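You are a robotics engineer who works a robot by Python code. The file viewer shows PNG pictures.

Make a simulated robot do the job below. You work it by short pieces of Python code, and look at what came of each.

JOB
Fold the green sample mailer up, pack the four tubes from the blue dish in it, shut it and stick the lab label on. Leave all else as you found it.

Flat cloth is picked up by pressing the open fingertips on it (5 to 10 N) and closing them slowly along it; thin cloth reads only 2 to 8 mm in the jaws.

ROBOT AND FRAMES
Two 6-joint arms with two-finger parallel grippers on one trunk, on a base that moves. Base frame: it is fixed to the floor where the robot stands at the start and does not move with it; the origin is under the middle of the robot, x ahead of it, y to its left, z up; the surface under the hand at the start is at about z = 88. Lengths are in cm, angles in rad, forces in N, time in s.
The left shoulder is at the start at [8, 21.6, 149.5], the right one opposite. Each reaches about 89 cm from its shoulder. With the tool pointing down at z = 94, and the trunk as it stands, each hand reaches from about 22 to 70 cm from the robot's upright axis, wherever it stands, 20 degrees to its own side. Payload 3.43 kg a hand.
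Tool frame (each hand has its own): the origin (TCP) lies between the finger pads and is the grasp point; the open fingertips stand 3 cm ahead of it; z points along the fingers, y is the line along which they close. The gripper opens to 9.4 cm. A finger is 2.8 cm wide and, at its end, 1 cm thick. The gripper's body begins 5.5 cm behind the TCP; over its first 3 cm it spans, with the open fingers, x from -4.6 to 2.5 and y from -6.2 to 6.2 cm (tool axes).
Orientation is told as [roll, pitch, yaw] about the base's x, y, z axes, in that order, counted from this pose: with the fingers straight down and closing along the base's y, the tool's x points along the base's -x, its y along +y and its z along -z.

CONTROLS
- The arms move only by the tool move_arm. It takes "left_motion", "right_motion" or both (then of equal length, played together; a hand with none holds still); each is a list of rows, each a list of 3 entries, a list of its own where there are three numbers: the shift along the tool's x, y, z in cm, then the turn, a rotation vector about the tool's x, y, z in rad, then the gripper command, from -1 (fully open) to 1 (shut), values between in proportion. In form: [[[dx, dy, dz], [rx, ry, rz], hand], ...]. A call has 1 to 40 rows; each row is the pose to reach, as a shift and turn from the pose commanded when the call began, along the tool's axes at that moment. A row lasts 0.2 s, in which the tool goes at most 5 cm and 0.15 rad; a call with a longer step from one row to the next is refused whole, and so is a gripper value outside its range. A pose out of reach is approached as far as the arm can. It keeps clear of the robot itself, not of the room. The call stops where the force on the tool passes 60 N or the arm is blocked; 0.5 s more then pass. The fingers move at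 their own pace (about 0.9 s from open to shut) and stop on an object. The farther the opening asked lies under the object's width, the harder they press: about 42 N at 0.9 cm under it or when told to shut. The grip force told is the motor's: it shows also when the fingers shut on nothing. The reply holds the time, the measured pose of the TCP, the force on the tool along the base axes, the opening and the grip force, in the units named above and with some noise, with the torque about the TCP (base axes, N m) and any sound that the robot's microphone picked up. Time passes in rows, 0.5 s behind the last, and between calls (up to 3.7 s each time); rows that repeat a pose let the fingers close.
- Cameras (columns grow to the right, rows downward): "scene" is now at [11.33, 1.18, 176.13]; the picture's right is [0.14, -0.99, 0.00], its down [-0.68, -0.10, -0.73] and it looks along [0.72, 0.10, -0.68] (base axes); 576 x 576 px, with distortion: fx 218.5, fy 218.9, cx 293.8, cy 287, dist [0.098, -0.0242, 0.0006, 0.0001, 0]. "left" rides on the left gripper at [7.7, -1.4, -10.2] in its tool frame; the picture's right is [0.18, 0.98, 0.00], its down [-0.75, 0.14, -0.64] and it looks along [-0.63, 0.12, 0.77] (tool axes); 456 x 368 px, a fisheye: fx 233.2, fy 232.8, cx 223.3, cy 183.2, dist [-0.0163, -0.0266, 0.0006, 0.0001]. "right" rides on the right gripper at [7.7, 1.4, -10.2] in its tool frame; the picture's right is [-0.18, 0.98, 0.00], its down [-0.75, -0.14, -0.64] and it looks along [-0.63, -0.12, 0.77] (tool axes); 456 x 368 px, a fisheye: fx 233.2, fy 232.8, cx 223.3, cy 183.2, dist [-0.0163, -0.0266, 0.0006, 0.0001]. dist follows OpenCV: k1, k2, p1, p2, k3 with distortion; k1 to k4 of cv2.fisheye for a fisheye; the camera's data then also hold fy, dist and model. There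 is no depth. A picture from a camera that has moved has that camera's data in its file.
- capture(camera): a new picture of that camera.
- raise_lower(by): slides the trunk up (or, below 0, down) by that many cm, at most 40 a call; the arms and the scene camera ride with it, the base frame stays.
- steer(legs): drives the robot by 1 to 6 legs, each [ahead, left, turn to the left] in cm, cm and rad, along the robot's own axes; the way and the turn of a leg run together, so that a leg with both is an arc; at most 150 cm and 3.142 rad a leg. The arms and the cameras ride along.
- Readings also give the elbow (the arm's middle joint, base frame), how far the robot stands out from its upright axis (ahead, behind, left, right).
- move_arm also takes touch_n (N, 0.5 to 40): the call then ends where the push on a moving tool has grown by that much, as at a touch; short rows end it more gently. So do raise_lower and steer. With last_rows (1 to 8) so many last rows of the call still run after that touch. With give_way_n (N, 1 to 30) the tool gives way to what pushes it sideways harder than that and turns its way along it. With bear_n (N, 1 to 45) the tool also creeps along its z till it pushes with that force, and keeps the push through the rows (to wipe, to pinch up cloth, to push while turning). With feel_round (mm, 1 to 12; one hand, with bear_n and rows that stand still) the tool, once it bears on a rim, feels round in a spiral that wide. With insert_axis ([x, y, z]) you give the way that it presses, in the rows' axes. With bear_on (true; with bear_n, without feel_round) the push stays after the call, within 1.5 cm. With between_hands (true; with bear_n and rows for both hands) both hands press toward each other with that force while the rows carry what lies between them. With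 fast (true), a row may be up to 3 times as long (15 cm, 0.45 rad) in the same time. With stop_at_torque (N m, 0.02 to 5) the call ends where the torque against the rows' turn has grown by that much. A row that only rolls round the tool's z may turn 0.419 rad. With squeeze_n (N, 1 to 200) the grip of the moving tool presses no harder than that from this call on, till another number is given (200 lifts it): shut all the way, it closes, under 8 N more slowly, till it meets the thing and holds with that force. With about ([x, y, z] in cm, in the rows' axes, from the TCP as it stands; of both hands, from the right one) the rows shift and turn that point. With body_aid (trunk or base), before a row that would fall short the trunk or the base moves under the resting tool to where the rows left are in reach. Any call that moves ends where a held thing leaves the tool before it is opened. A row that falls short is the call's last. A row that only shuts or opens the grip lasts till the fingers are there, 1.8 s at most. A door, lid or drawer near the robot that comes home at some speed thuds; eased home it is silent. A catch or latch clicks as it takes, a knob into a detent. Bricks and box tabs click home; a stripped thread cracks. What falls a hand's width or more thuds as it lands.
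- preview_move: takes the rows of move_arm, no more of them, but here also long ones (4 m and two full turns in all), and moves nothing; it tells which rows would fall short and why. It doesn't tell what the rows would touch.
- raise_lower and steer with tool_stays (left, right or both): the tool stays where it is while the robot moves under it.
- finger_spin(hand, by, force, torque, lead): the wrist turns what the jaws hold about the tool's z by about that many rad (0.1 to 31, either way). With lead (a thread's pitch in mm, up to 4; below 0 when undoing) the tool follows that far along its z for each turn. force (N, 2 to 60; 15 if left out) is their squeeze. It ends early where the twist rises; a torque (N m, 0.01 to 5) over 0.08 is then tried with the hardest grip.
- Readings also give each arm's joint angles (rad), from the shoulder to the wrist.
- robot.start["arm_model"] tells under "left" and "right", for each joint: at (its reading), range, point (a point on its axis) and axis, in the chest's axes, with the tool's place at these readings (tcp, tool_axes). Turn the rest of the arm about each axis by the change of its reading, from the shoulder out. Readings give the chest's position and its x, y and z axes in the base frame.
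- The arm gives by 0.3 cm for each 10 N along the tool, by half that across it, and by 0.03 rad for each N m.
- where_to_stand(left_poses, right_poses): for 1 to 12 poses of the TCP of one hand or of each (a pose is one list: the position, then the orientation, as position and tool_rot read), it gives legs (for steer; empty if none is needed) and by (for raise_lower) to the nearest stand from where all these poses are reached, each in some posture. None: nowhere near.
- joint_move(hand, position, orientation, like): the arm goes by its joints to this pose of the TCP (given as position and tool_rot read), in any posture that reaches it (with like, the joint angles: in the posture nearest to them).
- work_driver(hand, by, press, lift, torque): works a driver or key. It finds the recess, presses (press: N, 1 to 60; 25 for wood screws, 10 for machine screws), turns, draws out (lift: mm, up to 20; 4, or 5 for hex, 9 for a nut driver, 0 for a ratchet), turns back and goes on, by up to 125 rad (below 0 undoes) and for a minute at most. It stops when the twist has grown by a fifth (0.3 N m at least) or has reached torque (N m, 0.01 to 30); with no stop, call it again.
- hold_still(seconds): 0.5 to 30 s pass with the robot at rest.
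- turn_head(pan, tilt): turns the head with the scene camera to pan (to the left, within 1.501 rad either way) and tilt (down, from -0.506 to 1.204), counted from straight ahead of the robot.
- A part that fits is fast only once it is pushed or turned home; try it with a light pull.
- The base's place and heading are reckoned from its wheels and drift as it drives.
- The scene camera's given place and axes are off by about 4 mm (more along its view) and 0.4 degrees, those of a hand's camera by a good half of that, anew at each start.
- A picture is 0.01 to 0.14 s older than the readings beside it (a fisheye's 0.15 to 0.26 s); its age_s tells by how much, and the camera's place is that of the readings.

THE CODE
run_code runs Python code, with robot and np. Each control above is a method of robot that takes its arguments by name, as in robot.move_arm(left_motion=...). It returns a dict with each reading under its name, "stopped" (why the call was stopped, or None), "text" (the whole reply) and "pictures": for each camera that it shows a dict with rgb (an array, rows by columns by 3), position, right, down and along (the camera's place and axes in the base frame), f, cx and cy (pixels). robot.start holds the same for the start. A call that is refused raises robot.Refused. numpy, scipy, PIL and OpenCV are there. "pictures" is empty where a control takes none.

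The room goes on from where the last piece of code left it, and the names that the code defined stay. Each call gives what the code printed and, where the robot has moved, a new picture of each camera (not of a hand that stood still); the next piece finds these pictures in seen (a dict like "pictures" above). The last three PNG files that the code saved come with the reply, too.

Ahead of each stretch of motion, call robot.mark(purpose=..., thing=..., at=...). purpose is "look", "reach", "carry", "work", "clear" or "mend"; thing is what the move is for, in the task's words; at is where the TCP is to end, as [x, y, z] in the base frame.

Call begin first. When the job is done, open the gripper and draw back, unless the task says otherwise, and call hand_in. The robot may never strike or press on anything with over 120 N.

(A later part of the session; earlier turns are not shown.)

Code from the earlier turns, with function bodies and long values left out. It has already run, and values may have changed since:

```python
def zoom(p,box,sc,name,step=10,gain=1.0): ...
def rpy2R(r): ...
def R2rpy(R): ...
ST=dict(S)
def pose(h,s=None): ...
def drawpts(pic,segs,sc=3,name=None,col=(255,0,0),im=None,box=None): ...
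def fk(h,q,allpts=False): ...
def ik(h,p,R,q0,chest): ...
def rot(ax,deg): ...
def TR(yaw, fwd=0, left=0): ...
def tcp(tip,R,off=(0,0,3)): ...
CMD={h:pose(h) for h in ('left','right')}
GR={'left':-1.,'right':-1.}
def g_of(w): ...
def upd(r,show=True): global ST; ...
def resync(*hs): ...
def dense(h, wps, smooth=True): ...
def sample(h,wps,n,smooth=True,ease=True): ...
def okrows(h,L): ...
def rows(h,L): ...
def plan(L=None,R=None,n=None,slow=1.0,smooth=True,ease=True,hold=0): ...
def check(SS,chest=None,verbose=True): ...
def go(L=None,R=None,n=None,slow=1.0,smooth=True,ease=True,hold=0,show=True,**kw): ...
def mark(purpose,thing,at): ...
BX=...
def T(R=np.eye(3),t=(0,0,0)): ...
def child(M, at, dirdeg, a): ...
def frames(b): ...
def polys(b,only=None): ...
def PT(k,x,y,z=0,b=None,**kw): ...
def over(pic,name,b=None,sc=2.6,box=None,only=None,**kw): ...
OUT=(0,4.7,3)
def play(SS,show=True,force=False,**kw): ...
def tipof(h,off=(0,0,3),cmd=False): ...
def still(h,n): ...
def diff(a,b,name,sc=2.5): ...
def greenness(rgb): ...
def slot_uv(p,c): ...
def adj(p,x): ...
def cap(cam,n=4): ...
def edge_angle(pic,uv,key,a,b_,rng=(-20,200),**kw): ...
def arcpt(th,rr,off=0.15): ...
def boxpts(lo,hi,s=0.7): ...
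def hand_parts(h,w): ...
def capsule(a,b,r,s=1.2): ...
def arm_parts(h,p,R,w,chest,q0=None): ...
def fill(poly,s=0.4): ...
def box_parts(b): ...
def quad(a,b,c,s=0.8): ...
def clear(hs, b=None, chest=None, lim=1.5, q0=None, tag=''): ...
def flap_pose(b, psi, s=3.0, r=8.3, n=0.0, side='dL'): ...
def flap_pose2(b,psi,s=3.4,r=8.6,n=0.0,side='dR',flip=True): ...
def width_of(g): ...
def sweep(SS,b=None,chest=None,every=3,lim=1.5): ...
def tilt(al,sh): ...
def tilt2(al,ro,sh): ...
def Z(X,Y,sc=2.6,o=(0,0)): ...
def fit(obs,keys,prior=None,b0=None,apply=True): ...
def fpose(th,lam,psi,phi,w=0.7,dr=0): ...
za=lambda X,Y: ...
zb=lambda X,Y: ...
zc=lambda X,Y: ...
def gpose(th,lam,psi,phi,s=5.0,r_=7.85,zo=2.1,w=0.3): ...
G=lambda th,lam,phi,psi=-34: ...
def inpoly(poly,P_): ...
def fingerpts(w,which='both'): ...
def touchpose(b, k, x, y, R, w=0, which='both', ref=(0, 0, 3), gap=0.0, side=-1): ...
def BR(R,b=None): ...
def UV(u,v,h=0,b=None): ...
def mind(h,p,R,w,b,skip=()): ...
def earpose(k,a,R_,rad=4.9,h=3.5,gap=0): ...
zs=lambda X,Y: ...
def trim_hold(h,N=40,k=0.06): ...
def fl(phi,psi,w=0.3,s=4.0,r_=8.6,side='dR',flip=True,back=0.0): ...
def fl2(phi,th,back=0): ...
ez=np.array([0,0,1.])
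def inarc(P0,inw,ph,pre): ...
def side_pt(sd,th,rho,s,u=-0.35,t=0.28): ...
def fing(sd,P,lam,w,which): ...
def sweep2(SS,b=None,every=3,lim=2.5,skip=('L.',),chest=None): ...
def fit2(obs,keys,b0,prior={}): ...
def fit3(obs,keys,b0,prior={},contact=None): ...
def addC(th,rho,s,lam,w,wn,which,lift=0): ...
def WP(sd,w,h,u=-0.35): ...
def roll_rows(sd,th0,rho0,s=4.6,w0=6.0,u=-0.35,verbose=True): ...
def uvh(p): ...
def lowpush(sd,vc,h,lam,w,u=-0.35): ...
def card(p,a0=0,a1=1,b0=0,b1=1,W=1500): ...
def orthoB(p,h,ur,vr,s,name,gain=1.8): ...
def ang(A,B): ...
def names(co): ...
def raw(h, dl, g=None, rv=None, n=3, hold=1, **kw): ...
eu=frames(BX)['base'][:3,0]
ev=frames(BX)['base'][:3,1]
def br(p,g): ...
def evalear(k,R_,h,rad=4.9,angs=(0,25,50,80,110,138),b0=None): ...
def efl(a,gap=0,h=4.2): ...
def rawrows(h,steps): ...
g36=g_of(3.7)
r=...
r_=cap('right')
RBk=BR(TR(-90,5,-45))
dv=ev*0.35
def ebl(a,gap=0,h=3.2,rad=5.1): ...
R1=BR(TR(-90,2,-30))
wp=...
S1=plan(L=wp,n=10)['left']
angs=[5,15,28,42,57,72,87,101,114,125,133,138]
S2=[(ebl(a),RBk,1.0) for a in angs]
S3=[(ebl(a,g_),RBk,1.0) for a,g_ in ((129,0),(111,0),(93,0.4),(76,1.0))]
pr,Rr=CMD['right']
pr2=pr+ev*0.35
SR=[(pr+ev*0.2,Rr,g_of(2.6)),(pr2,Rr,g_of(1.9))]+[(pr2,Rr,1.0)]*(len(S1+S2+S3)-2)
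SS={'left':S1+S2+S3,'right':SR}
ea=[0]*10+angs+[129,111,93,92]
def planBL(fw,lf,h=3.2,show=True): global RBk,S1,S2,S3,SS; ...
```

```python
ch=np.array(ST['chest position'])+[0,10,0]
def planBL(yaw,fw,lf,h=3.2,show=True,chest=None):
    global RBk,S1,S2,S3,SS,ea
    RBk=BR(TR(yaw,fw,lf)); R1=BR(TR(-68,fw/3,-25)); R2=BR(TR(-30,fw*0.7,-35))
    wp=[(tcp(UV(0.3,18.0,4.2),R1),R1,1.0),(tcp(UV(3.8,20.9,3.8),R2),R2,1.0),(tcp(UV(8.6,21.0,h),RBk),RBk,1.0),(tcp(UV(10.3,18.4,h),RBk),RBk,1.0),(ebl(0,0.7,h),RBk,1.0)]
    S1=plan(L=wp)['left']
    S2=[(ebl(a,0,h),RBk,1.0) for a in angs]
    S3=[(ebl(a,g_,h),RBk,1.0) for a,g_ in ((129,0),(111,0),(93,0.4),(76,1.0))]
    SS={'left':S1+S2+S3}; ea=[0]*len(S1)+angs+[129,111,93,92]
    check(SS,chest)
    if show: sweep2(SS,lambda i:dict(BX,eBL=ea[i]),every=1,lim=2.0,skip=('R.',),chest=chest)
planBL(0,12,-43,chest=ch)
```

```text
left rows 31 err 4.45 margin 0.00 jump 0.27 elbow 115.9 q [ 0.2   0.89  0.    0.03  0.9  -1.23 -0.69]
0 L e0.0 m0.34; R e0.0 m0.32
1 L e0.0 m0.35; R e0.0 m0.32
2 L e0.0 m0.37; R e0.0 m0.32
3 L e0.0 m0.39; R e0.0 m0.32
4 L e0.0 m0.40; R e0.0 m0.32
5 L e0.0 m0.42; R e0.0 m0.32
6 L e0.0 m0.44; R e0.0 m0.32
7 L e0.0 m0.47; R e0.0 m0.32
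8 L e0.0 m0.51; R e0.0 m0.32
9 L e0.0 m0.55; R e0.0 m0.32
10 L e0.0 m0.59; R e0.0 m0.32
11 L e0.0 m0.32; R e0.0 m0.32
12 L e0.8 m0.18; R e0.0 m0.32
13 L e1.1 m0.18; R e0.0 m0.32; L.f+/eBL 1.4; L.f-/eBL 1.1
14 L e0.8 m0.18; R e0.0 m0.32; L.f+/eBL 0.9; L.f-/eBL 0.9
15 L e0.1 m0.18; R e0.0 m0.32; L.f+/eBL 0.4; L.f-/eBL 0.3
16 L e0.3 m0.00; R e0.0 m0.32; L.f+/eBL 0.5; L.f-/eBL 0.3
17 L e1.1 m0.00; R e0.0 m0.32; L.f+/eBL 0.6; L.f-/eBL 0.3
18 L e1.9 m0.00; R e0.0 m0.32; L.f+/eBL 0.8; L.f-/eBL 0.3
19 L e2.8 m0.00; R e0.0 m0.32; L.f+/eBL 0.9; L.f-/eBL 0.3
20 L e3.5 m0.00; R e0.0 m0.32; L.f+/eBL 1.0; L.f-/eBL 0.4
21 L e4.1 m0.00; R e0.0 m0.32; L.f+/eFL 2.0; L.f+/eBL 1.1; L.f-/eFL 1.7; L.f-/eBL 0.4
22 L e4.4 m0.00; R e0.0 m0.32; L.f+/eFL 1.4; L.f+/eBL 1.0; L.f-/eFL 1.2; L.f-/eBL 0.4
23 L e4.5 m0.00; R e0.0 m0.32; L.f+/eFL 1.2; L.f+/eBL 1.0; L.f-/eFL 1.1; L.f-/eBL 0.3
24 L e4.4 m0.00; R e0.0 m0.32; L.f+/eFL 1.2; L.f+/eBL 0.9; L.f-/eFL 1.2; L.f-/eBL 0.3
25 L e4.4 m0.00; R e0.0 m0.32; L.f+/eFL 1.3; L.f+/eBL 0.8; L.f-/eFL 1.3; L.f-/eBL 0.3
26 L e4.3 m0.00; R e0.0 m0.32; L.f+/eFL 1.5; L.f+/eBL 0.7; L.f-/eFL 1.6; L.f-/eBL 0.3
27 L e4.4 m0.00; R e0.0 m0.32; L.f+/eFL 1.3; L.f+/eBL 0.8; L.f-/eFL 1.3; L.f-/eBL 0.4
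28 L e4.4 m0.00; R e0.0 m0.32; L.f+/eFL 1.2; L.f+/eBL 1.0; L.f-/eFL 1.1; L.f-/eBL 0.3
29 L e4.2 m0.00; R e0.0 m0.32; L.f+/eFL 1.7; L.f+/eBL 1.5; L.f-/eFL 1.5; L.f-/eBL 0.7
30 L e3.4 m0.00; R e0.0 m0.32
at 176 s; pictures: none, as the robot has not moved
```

```python
c0=np.array(ST['chest position'])
for dy,dz,fw in ((0,-5,12),(0,-7,12),(10,-3,12),(10,0,20),(10,0,24),(0,-4,20)):
    print(dy,dz,fw,end=' '); planBL(0,fw,-43,show=False,chest=c0+[0,dy,dz])
planBL(0,22,-43,chest=c0+[0,10,0])
```

```text
0 -5 12 left rows 31 err 5.43 margin 0.00 jump 0.31 elbow 111.7 q [ 0.38  0.98  0.    0.03  0.81 -1.42 -0.73]
0 -7 12 left rows 31 err 6.20 margin 0.00 jump 0.35 elbow 109.8 q [ 0.38  1.01  0.    0.03  0.8  -1.46 -0.71]
10 -3 12 left rows 31 err 0.00 margin 0.25 jump 0.26 elbow 112.2 q [ 0.18  0.41  0.    1.12  0.77 -1.52 -0.22]
10 0 20 left rows 31 err 0.00 margin 0.34 jump 0.22 elbow 114.0 q [ 0.19  0.33  0.    1.13  0.82 -1.34 -0.28]
10 0 24 left rows 31 err 0.00 margin 0.34 jump 0.22 elbow 113.4 q [ 0.19  0.28  0.    1.19  0.84 -1.27 -0.28]
0 -4 20 left rows 31 err 0.00 margin 0.17 jump 0.19 elbow 110.6 q [ 0.39  0.4   0.    1.15  0.81 -1.54 -0.35]
left rows 31 err 0.00 margin 0.34 jump 0.22 elbow 113.7 q [ 0.19  0.31  0.    1.16  0.83 -1.31 -0.28]
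0 L e0.0 m0.34; R e0.0 m0.32
1 L e0.0 m0.36; R e0.0 m0.32
2 L e0.0 m0.39; R e0.0 m0.32
3 L e0.0 m0.43; R e0.0 m0.32
4 L e0.0 m0.45; R e0.0 m0.32
5 L e0.0 m0.47; R e0.0 m0.32
6 L e0.0 m0.50; R e0.0 m0.32
7 L e0.0 m0.54; R e0.0 m0.32
8 L e0.0 m0.58; R e0.0 m0.32
9 L e0.0 m0.62; R e0.0 m0.32
10 L e0.0 m0.66; R e0.0 m0.32
11 L e0.0 m0.72; R e0.0 m0.32; L.f+/iL 2.0
12 L e0.0 m0.62; R e0.0 m0.32
13 L e0.0 m0.53; R e0.0 m0.32; L.f+/eBL 1.3; L.f-/eBL 0.9
14 L e0.0 m0.55; R e0.0 m0.32; L.f+/eBL 0.9; L.f-/eBL 0.9
15 L e0.0 m0.69; R e0.0 m0.32; L.f+/eBL 0.4; L.f-/eBL 0.3
16 L e0.0 m0.78; R e0.0 m0.32; L.f+/eBL 0.6; L.f-/eBL 0.3
17 L e0.0 m0.75; R e0.0 m0.32; L.f+/eBL 0.7; L.f-/eBL 0.3
18 L e0.0 m0.72; R e0.0 m0.32; L.f+/eBL 0.8; L.f-/eBL 0.4
19 L e0.0 m0.71; R e0.0 m0.32; L.f+/eBL 1.0; L.f-/eBL 0.4
20 L e0.0 m0.71; R e0.0 m0.32; L.f+/eBL 1.0; L.f-/eBL 0.4
21 L e0.0 m0.72; R e0.0 m0.32; L.f+/eBL 1.1; L.f-/eFL 1.7; L.f-/eBL 0.3
22 L e0.0 m0.74; R e0.0 m0.32; L.f+/eFL 1.2; L.f+/eBL 1.0; L.f-/eFL 0.8; L.f-/eBL 0.4
23 L e0.0 m0.76; R e0.0 m0.32; L.f+/eFL 0.8; L.f+/eBL 1.0; L.f-/eFL 0.6; L.f-/eBL 0.3
24 L e0.0 m0.77; R e0.0 m0.32; L.f+/eFL 0.6; L.f+/eBL 0.9; L.f-/eFL 0.6; L.f-/eBL 0.3
25 L e0.0 m0.78; R e0.0 m0.32; L.f+/eFL 0.7; L.f+/eBL 0.8; L.f-/eFL 0.8; L.f-/eBL 0.3
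26 L e0.0 m0.79; R e0.0 m0.32; L.f+/eFL 0.8; L.f+/eBL 0.7; L.f-/eFL 1.0; L.f-/eBL 0.3
27 L e0.0 m0.78; R e0.0 m0.32; L.f+/eFL 0.7; L.f+/eBL 0.8; L.f-/eFL 0.7; L.f-/eBL 0.3
28 L e0.0 m0.76; R e0.0 m0.32; L.f+/eFL 0.8; L.f+/eBL 1.0; L.f-/eFL 0.6; L.f-/eBL 0.3
29 L e0.0 m0.72; R e0.0 m0.32; L.f+/eFL 1.8; L.f+/eBL 1.5; L.f-/eFL 1.5; L.f-/eBL 0.7
30 L e0.0 m0.70; R e0.0 m0.32
at 176 s; pictures: none, as the robot has not moved
```

```python
mark('reach','mailer back left ear',pose('left')[0])
r=robot.steer(legs=[[0,10,0]],tool_stays='both'); upd(r); resync('left','right')
print(ST['robot x, y, heading'])
r_=cap('right'); l_=cap('left',6); sc=cap('scene')
orthoB(r_,7.0,(-9,-2),(-13,-8),100,'c.png',2.2); orthoB(l_,0,(-9,9),(9,28),50,'a.png',1.5)
over(sc,'b.png',BX,sc=6,box=(225,270,410,410))
```

```text
t 178.9 stopped: None chest [13.48, -2.24, 148.02]
  left [70.05, 13.59, 95.14] [-0.006 -0.349 -1.645] F [-0.3, 0.4, 0.0] T [0.0, 0.01, 0.03] w 4.02 gf 0.0
  right [69.14, -13.71, 93.93] [-0.163  0.013 -0.08 ] F [0.3, 0.2, -0.1] T [0.0, 0.0, 0.02] w 3.74 gf 0.1
[13.5, -1.89, -0.0]
at 179 s; pictures: scene, c.png, a.png, b.png
```

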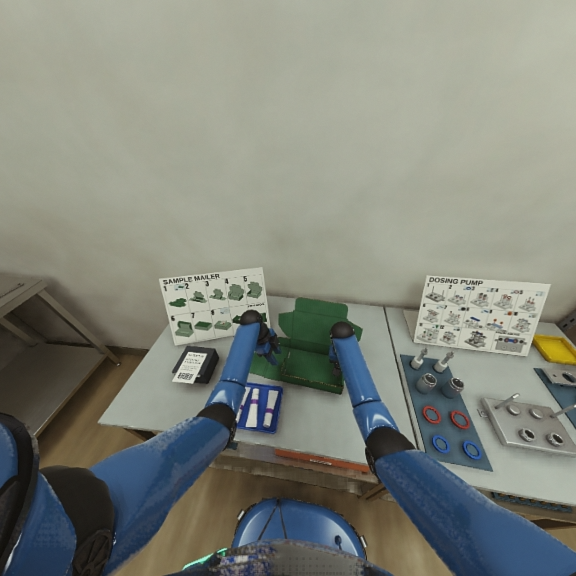

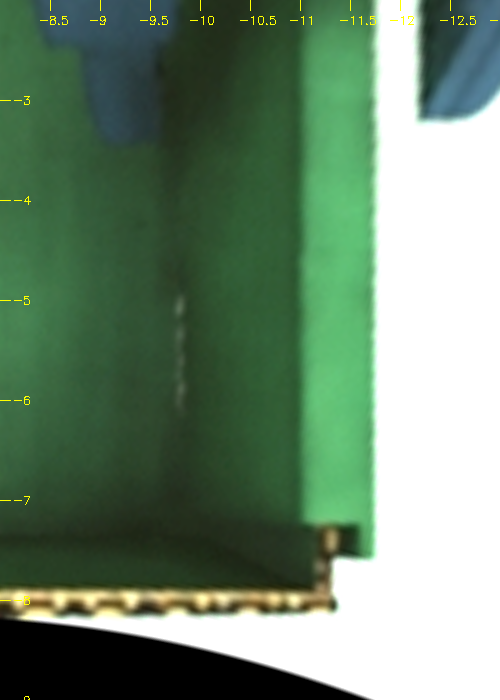

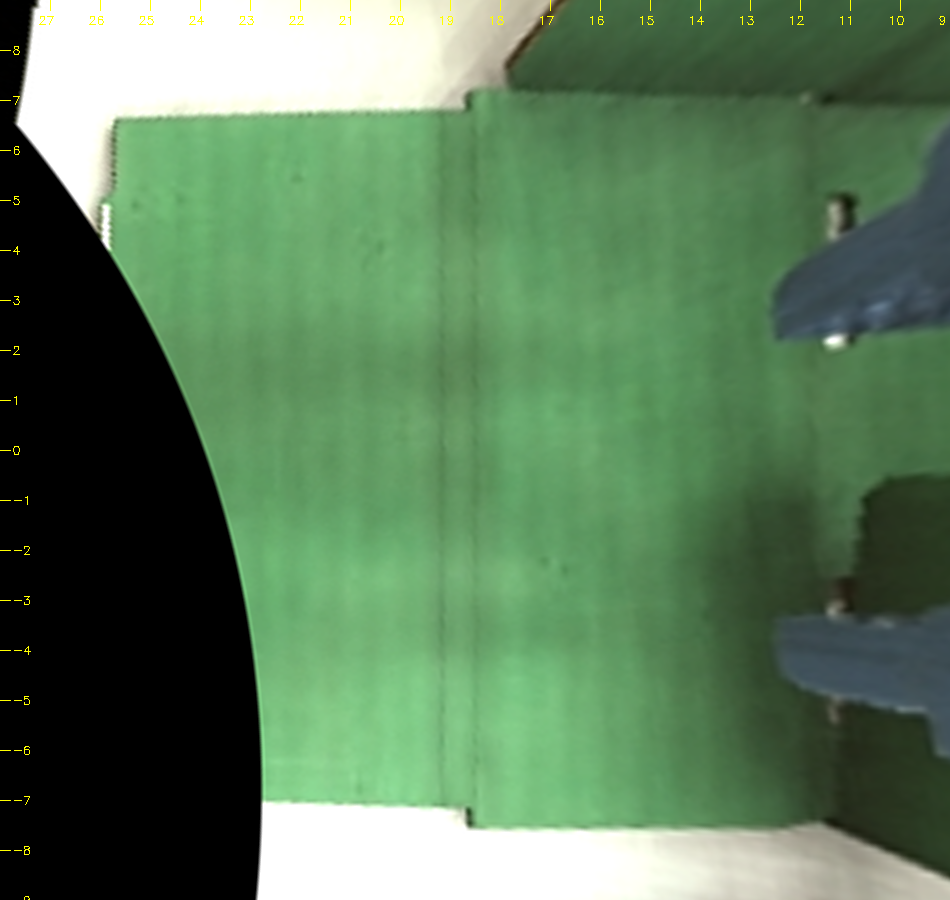

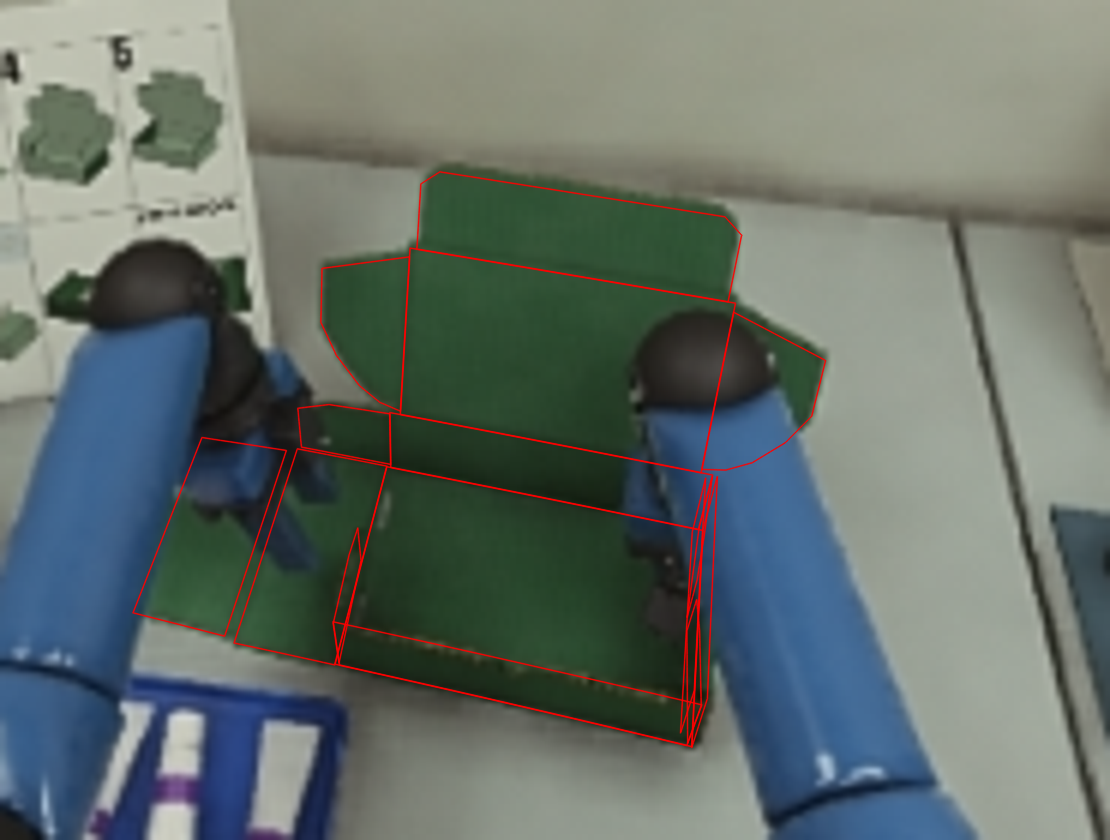

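```python
print(uvh(tipof('right')))
planBL(0,18,-43,show=False)
pr,Rr=CMD['right']; pr2=pr+ev*(-11.68-uvh(tipof('right'))[1])
n=len(SS['left'])
SS['right']=[((pr+pr2)/2,Rr,g_of(2.6)),(pr2,Rr,g_of(1.9))]+[(pr2,Rr,1.0)]*(n-2)
sweep2(SS,lambda i:dict(BX,eBL=ea[i]),every=2,lim=1.5,skip=('R.',))
n1=len(S1)
mark('reach','mailer back left ear',S1[-1][0])
play({h:v[:n1] for h,v in SS.items()},squeeze_n=28)
l_=cap('left'); sc=cap('scene')
over(br(l_,1.4),'a.png',BX,sc=2.4); over(sc,'b.png',BX,sc=6,box=(225,270,410,410))
```

```text
[  0.24 -11.91   2.69]
left rows 31 err 0.05 margin 0.18 jump 0.22 elbow 114.5 q [ 0.19  0.36  0.    1.09  0.81 -1.36 -0.29]
0 L e0.0 m0.34; R e0.0 m0.33
2 L e0.0 m0.39; R e0.0 m0.33
4 L e0.0 m0.43; R e0.0 m0.33
6 L e0.0 m0.48; R e0.0 m0.33
8 L e0.0 m0.55; R e0.0 m0.33
10 L e0.0 m0.64; R e0.0 m0.33
12 L e0.0 m0.40; R e0.0 m0.33
14 L e0.0 m0.33; R e0.0 m0.33; L.f+/eBL 0.9; L.f-/eBL 0.9
16 L e0.0 m0.67; R e0.0 m0.33; L.f+/eBL 0.6; L.f-/eBL 0.3
18 L e0.0 m0.68; R e0.0 m0.33; L.f+/eBL 0.8; L.f-/eBL 0.3
20 L e0.0 m0.65; R e0.0 m0.33; L.f+/eBL 1.0; L.f-/eBL 0.4
22 L e0.0 m0.68; R e0.0 m0.33; L.f+/eFL 1.2; L.f+/eBL 1.0; L.f-/eFL 1.0; L.f-/eBL 0.4
24 L e0.0 m0.71; R e0.0 m0.33; L.f+/eFL 0.9; L.f+/eBL 0.9; L.f-/eFL 0.9; L.f-/eBL 0.3
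26 L e0.0 m0.73; R e0.0 m0.33; L.f+/eFL 1.1; L.f+/eBL 0.7; L.f-/eFL 1.2; L.f-/eBL 0.3
28 L e0.0 m0.69; R e0.0 m0.33; L.f+/eFL 1.0; L.f+/eBL 1.0; L.f-/eFL 0.8; L.f-/eBL 0.3
30 L e0.0 m0.65; R e0.0 m0.33
t 182.3 stopped: None chest [13.35, -2.17, 148.01]
  left [80.93, 15.15, 93.57] [-0.768 -0.226  0.137] F [0.3, 0.4, 0.1] T [-0.01, -0.01, 0.01] w 0.0 gf 32.9
  right [69.25, -13.54, 94.11] [-0.138  0.015 -0.082] F [0.3, -1.3, 3.6] T [0.97, 0.09, -0.03] w 1.53 gf 22.5
  | left joints allow a turn about the tool's z of: [2.443, -3.665] | right joints allow a turn about the tool's z of: [2.618, -3.316]
at 182 s; pictures: scene, right, left, a.png, b.png
```

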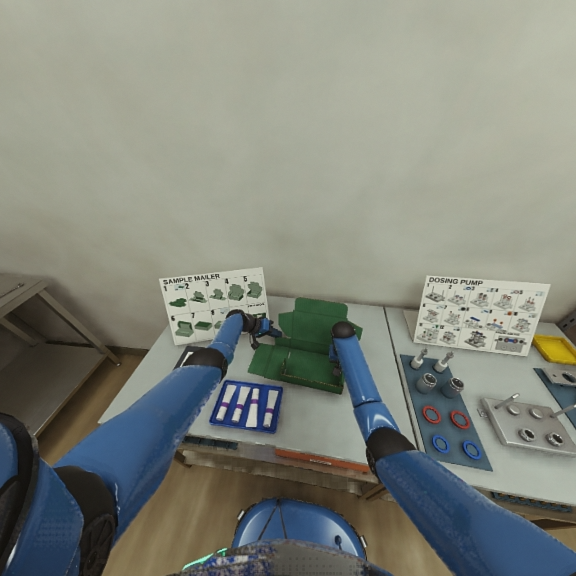

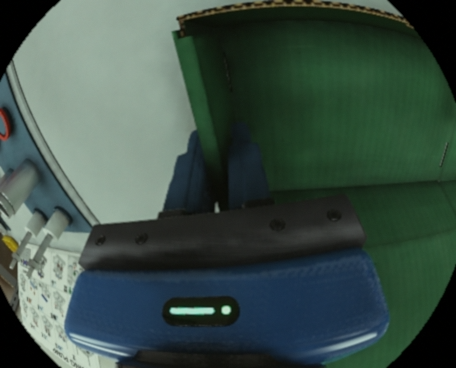

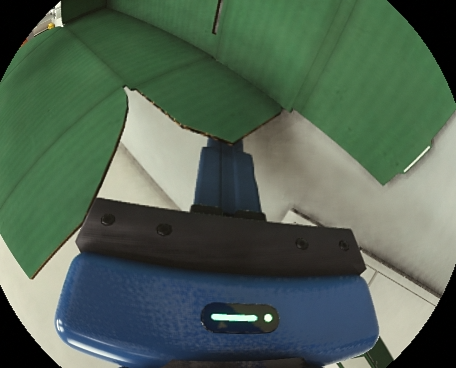

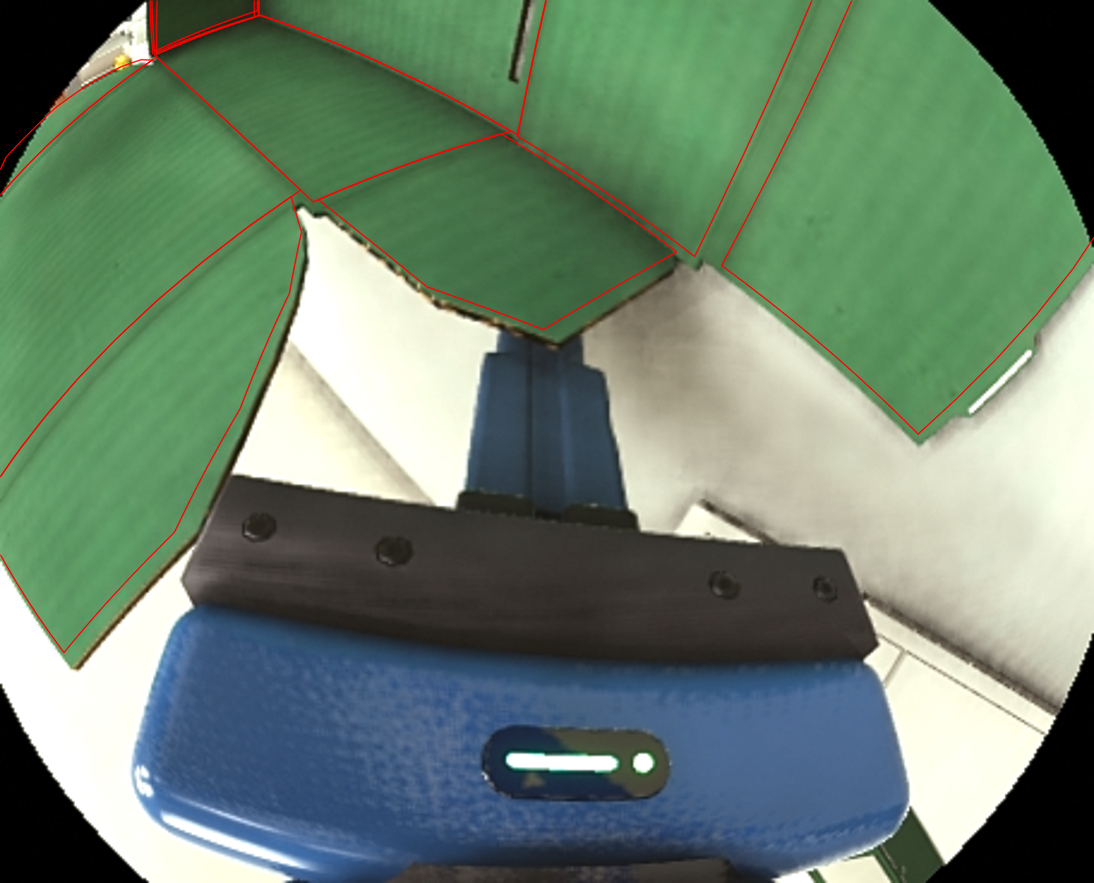

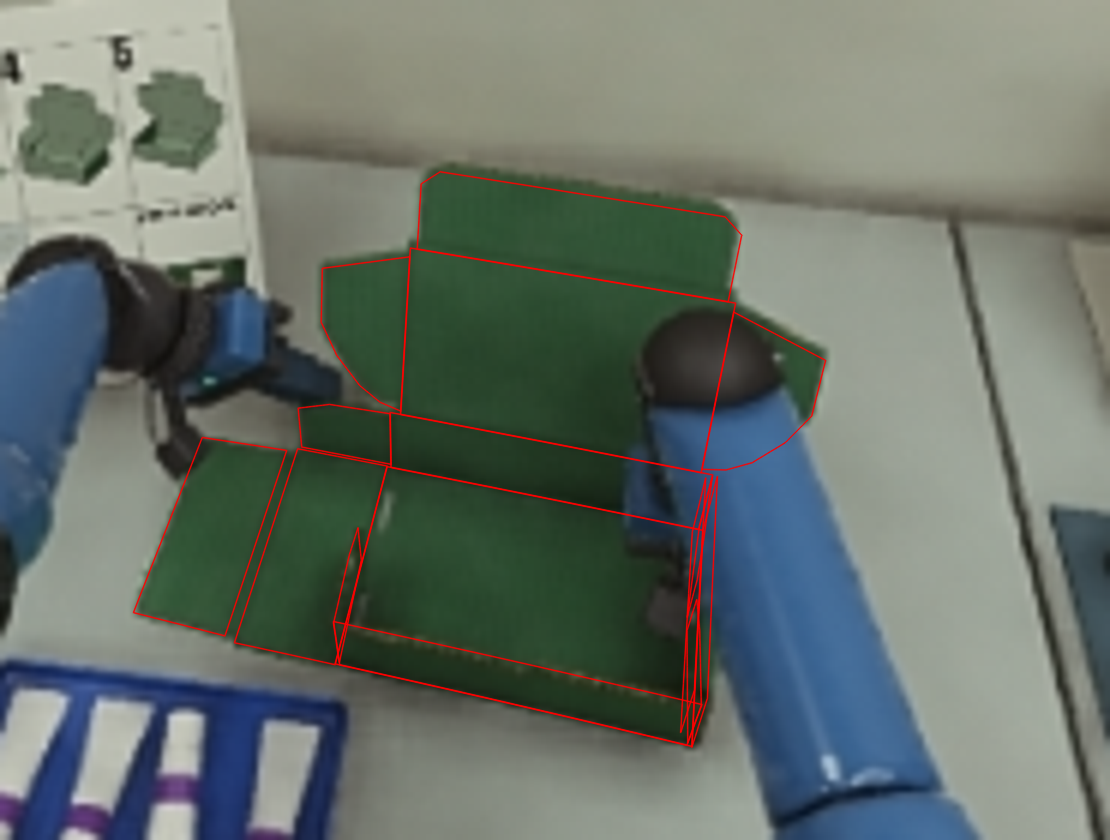

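```python
sc_t=cap('scene',8)
mark('work','mailer back left ear',S2[-1][0])
play({'left':S2+S3})
l_=cap('left'); sc=cap('scene')
over(br(l_,1.4),'a.png',dict(BX,eBL=92,eFL=90),sc=2.4); over(sc,'b.png',dict(BX,eBL=92),sc=6,box=(225,270,410,410))
```

```text
t 185.9 stopped: None chest [13.41, -2.25, 147.94]
  left [73.22, 14.4, 93.52] [-0.777 -0.228  0.136] F [-0.1, -0.2, 1.0] T [0.04, -0.02, -0.02] w 0.0 gf 32.4
  right [69.28, -13.54, 94.1] [-0.137  0.017 -0.08 ] F [0.4, -0.1, 4.2] T [0.94, 0.08, -0.01] w 1.53 gf 22.2
  | left joints allow a turn about the tool's z of: [2.618, -3.142]
at 186 s; pictures: scene, left, a.png, b.png
```

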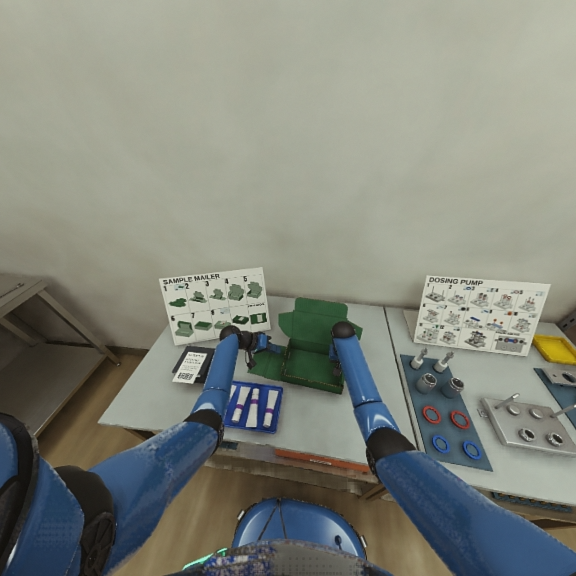

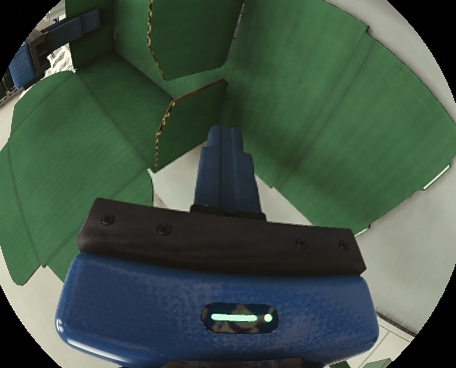

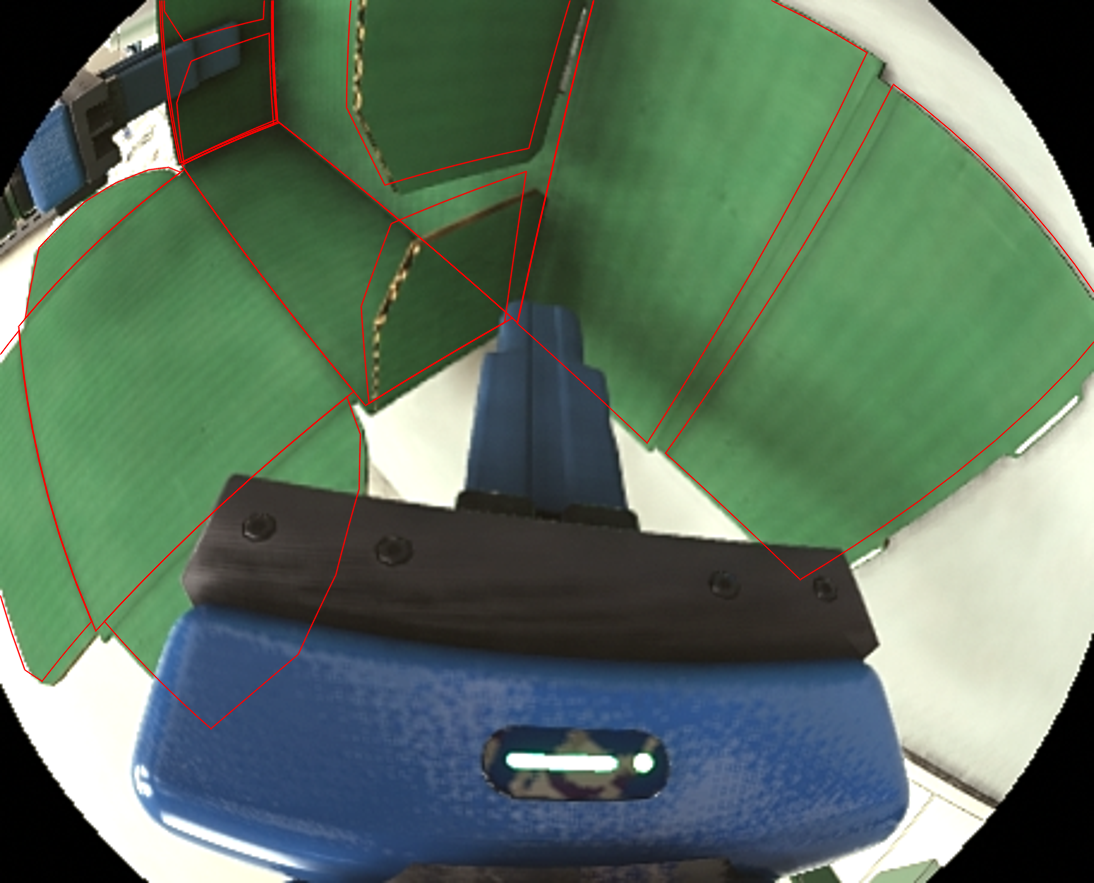

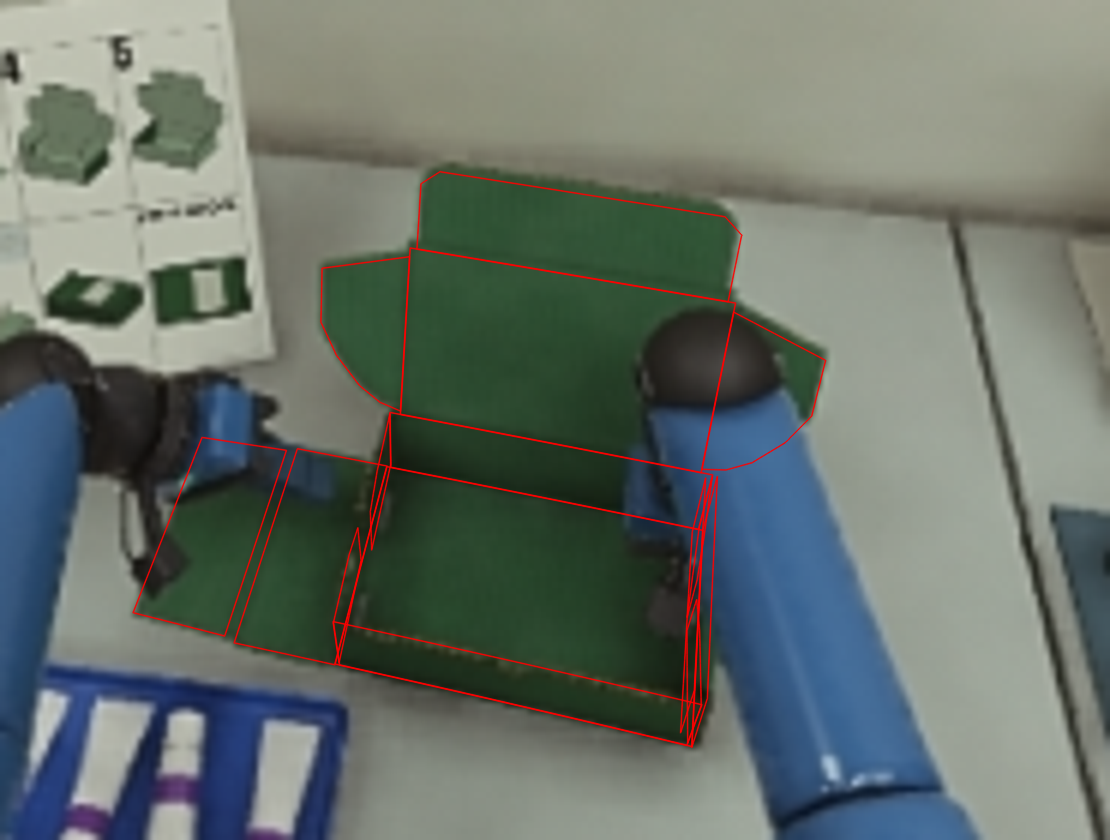

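```python
BX.update(eBL=85,eFL=90)
for ph in (0,5,15,30,50,80,110): print(ph,np.round(inarc(np.zeros(3),np.array([1.,0,0]),ph,0.7),2))
resync('left')
pA,RA=fing('L',UV(-0.2,26.6,0.9),3,9.4,'out')
Rmid=BR(TR(0,8,-20))
wp=[(tcp(UV(1.6,18.5,4.2),Rmid),Rmid,g_of(3)),(pA+ez*1.6,RA,-1.0),(pA,RA,-1.0)]
S1=plan(L=wp)['left']; n=len(S1)
pr,Rr=CMD['right']
SR=[(pr-ez*0.7*min(1,(i+1)/4),Rr,1.0) for i in range(n)]
SS={'left':S1,'right':SR}
check(SS); sweep2(SS,BX,every=1,lim=1.5,skip=('R.',))
```

```text
0 [ 0.7   0.   -0.08]
5 [0.72 0.   0.45]
15 [0.9 0.  1.5]
30 [1.49 0.   2.97]
50 [2.81 0.   4.61]
80 [5.59 0.   6.02]
110 [8.68 0.   5.89]
left rows 9 err 0.00 margin 0.38 jump 0.13 elbow 115.4 q [ 0.03  0.43  0.    1.14  0.05 -1.57 -0.11]
right rows 9 err 0.00 margin 0.33 jump 0.03 elbow 116.5 q [-0.28  0.43  0.    1.16 -0.15 -1.66  0.35]
0 L e0.0 m0.63; R e0.0 m0.33
1 L e0.0 m0.59; R e0.0 m0.34
2 L e0.0 m0.53; R e0.0 m0.34
3 L e0.0 m0.48; R e0.0 m0.35
4 L e0.0 m0.43; R e0.0 m0.35
5 L e0.0 m0.40; R e0.0 m0.35
6 L e0.0 m0.38; R e0.0 m0.35
7 L e0.0 m0.39; R e0.0 m0.35
8 L e0.0 m0.44; R e0.0 m0.35; L.f+/table 0.8; L.f+/iL 1.5; L.f-/table 1.4; L.f-/sL 1.3
at 186 s; pictures: none, as the robot has not moved
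```

```python
mark('reach','mailer left side panel',pA-ez*1.1)
play(SS,squeeze_n=200,show=False) if False else play(SS,show=True)
l_=cap('left')
orthoB(l_,0,(-9,9),(12,30),50,'a.png',1.5)
print(uvh(tipof('left',OUT)), ST['right_grip_force'])
```

```text
t 188.7 stopped: None chest [13.29, -2.13, 147.82]
  left [71.3, 19.79, 92.43] [-0.054  0.001 -0.078] F [-0.9, 0.9, -0.1] T [-0.01, 0.01, 0.04] w 9.38 gf 0.0
  right [69.23, -13.43, 93.87] [-0.137  0.017 -0.08 ] F [-3.5, -2.4, 13.8] T [0.96, 0.2, 0.0] w 1.56 gf 24.0
  | left joints allow a turn about the tool's z of: [2.793, -2.967] | right joints allow a turn about the tool's z of: [2.618, -3.316]
[-0.27 26.67  0.9 ] 24.0
at 189 s; pictures: scene, left, a.png
```

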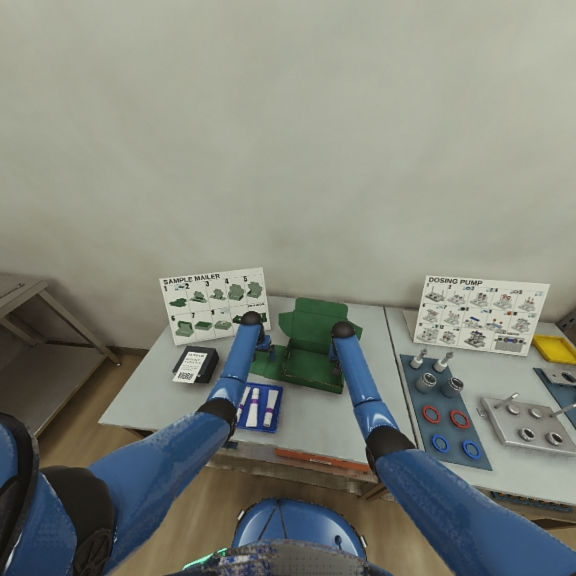

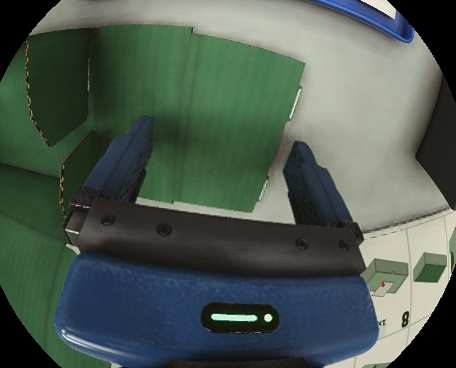

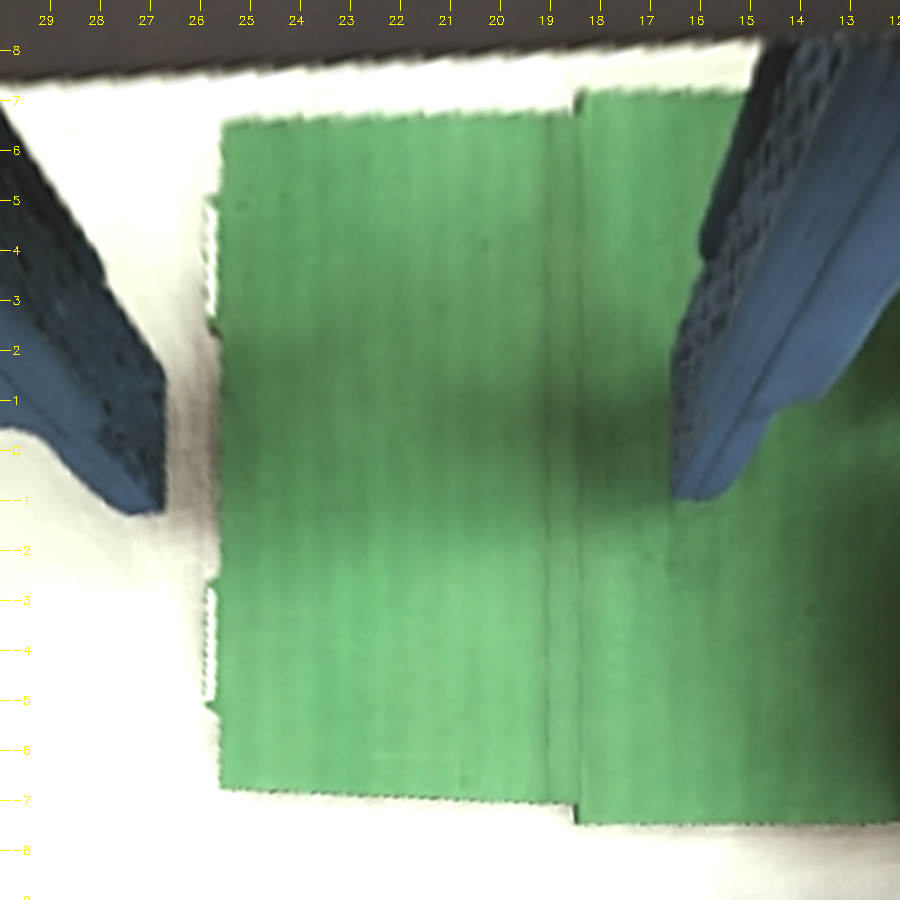

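```python
mark('reach','mailer left side panel',pose('left')[0]-ez*1.2-ev*0.8)
raw('left',-ez*1.6-ev*0.35,n=5,hold=0,touch_n=3)
print(uvh(tipof('left',OUT)))
raw('left',-ev*1.2,n=6,hold=0,touch_n=3.5)
print(uvh(tipof('left',OUT)))
l_=cap('left'); orthoB(l_,0,(-6,6),(20,30),70,'a.png',1.5)
```

```text
t 190.2 stopped: stopped in row 5 (left hand): the force on the tool changed by as much as was asked; the commanded pose now lies on the row's line, as far along as the tool got chest [13.41, -2.2, 147.9]
  left [71.32, 19.41, 91.2] [-0.049  0.    -0.076] F [0.0, -0.2, 2.7] T [0.1, 0.0, 0.06] w 9.38 gf 0.0
  right [69.37, -13.46, 94.06] [-0.113  0.015 -0.077] F [0.2, -0.7, 3.7] T [0.79, -0.13, 0.05] w 1.47 gf 23.5
  | left joints allow a turn about the tool's z of: [2.793, -2.967] | stopped in row 5 (left hand): the force on the tool changed by as much as was asked; the commanded pose now lies on the row's line, as far along as the tool got
[-0.23 26.31 -0.31]
t 191.8 stopped: stopped in row 5 (left hand): the force on the tool changed by as much as was asked; the commanded pose now lies on the row's line, as far along as the tool got chest [13.44, -2.21, 148.0]
  left [71.31, 18.87, 91.2] [-0.048  0.002 -0.075] F [-0.2, 1.3, 1.2] T [0.08, -0.03, 0.02] w 9.38 gf 0.1
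  right [69.39, -13.49, 94.11] [-0.091  0.016 -0.073] F [0.1, -2.1, 2.2] T [0.56, 0.01, 0.04] w 1.39 gf 25.0
  | left joints allow a turn about the tool's z of: [2.793, -2.967] | stopped in row 5 (left hand): the force on the tool changed by as much as was asked; the commanded pose now lies on the row's line, as far along as the tool got
[-0.2  25.78 -0.3 ]
at 192 s; pictures: scene, left, a.png
```

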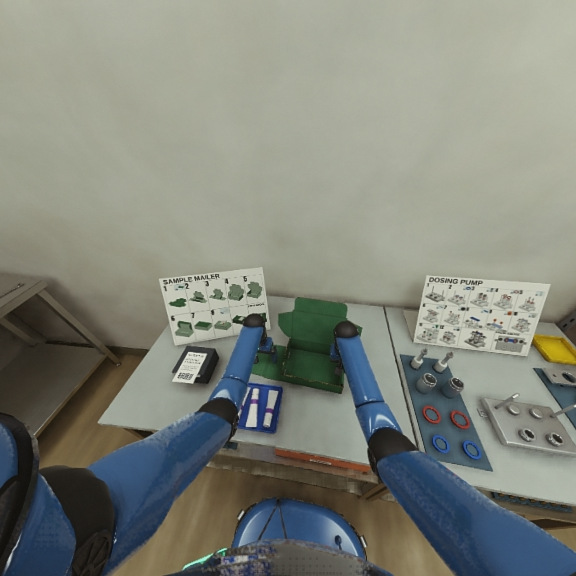

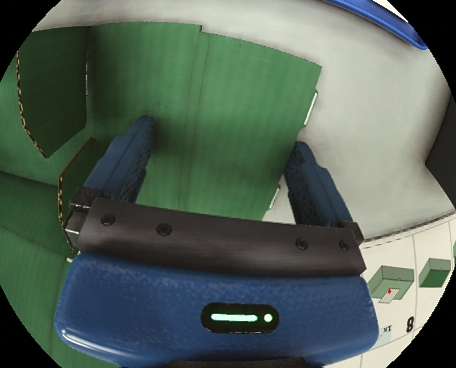

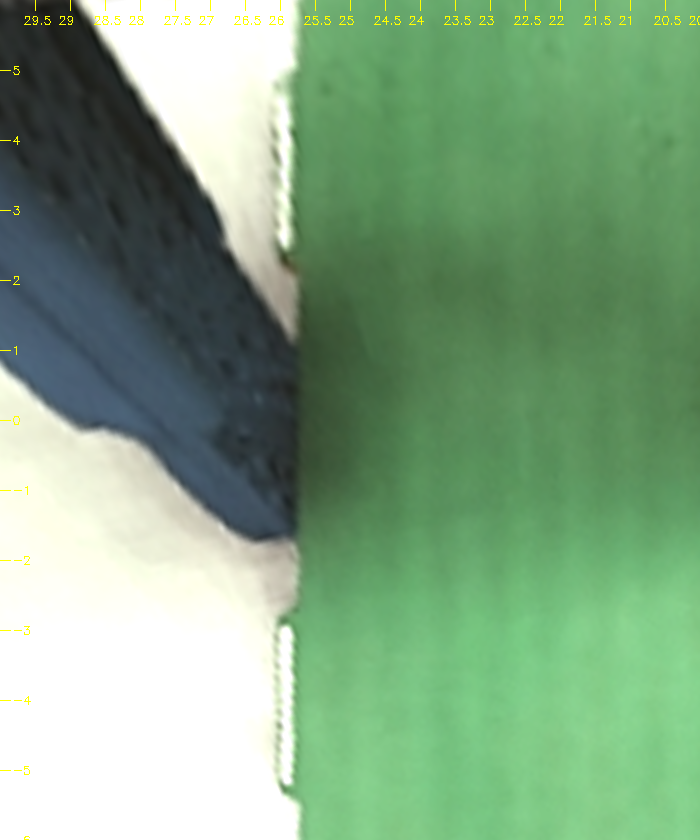

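```python
resync('left','right')
P0=tipof('left',OUT); pl,Rl=CMD['left']; pr,Rr=CMD['right']
Rr2=rot('x',-1.5)@Rr
SL=[(pl-ez*0.15,Rl,-1.),(pl-ez*0.3-ev*0.1,Rl,-1.),(pl-ez*0.3-ev*0.4,Rl,-1.),(pl-ez*0.25-ev*0.7,Rl,-1.),(pl-ez*0.2-ev*0.85,Rl,-1.)]
SR=[(pr-ez*d_+eu*0.1,Rr2,1.0) for d_ in (0.35,0.7,0.9,0.9,0.9)]
mark('work','mailer left side panel',SL[-1][0])
play({'left':SL,'right':SR})
print(uvh(tipof('left',OUT)))
l_=cap('left'); orthoB(l_,0,(-6,6),(20,30),70,'a.png',1.5)
```

```text
t 192.9 stopped: None chest [13.23, -2.08, 147.89]
  left [71.17, 18.91, 91.11] [-0.025 -0.003 -0.075] F [3.4, 18.5, 2.8] T [0.56, -0.15, 0.01] w 9.39 gf 0.5
  right [69.48, -13.59, 93.85] [-0.108  0.016 -0.074] F [-4.2, -9.0, 18.3] T [1.02, -0.17, 0.09] w 1.45 gf 27.5
  | left joints allow a turn about the tool's z of: [2.793, -2.967] | right joints allow a turn about the tool's z of: [2.618, -3.316]
[-0.33 25.88 -0.29]
at 193 s; pictures: scene, a.png
```

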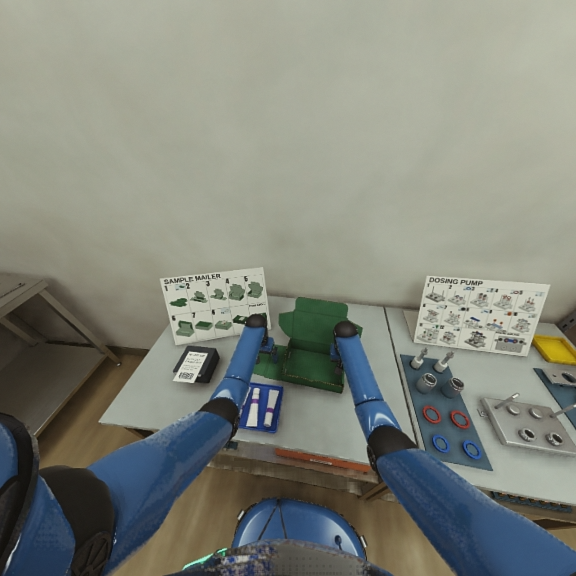

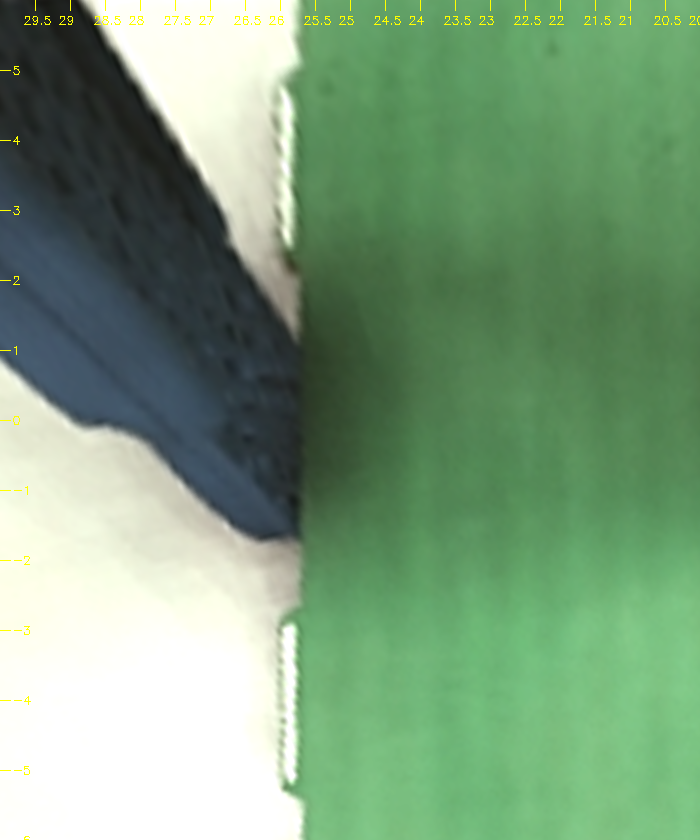

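```python
phs=[4,11,20,32,46,61,76,90,103,113,120]
lams=[3,4,7,11,15,16,16,16,16,16,16]
rowsH=[]
for ph,lam in zip(phs,lams):
    P=inarc(P0+eu*0.05,-ev,ph,0.72); p_,R_=fing('L',P,lam,9.4,'out'); rowsH.append((p_,R_,-1.0))
    print(ph,uvh(P),uvh(p_+R_@np.array([0,-5.7,3])))
SS={'left':rowsH}; check(SS); sweep2(SS,lambda i:dict(BX,iL=phs[i]),every=1,lim=1.2,skip=('R.',))
mark('work','mailer left side panel',rowsH[-1][0])
play(SS)
l_=cap('left'); over(br(l_,1.4),'a.png',dict(BX,iL=120),sc=2.4,only=['base','sL','iL','eFL','eBL','front'])
```

```text
4 [-0.15 25.04  0.04] [-0.15 14.65  0.59]
11 [-0.15 24.95  0.78] [-0.15 14.57  1.5 ]
20 [-0.15 24.7   1.7 ] [-0.15 14.38  2.96]
32 [-0.15 24.16  2.84] [-0.15 13.95  4.83]
46 [-0.15 23.26  4.  ] [-0.15 13.21  6.7 ]
61 [-0.15 22.02  4.98] [-0.15 12.02  7.84]
76 [-0.15 20.58  5.6 ] [-0.15 10.58  8.47]
90 [-0.15 19.15  5.84] [-0.15  9.15  8.7 ]
103 [-0.15 17.8   5.74] [-0.15  7.81  8.61]
113 [-0.15 16.81  5.47] [-0.15  6.81  8.34]
120 [-0.15 16.15  5.19] [-0.15  6.15  8.05]
left rows 11 err 0.00 margin 0.26 jump 0.07 elbow 116.3 q [-0.07  0.42  0.    1.3   0.28 -1.72  0.04]
0 L e0.0 m0.46; R e0.0 m0.34; L.f+/table 0.3; L.f+/iL 0.1; L.f-/table 0.8; L.f-/sL 0.7
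1 L e0.0 m0.43; R e0.0 m0.34; L.f+/table 1.0; L.f+/iL 0.1
2 L e0.0 m0.39; R e0.0 m0.34; L.f+/iL 0.1
3 L e0.0 m0.34; R e0.0 m0.34; L.f+/iL 0.2
4 L e0.0 m0.30; R e0.0 m0.34; L.f+/iL 0.1
5 L e0.0 m0.27; R e0.0 m0.34; L.f+/iL 0.3
6 L e0.0 m0.26; R e0.0 m0.34; L.f+/iL 0.4
7 L e0.0 m0.26; R e0.0 m0.34; L.f+/iL 0.3
8 L e0.0 m0.27; R e0.0 m0.34; L.f+/iL 0.3
9 L e0.0 m0.28; R e0.0 m0.34; L.f+/iL 0.2
10 L e0.0 m0.29; R e0.0 m0.34; L.f+/iL 0.2
t 195.6 stopped: None chest [13.26, -2.13, 147.9]
  left [70.33, 10.2, 97.81] [-0.276 -0.001 -0.079] F [0.9, 1.9, 0.9] T [0.15, -0.07, 0.0] w 9.38 gf 0.1
  right [69.51, -13.63, 93.84] [-0.107  0.017 -0.072] F [-4.2, -4.3, 17.6] T [0.96, 0.16, 0.17] w 1.45 gf 26.9
  | left joints allow a turn about the tool's z of: [2.967, -2.967]
at 196 s; pictures: scene, left, a.png
```

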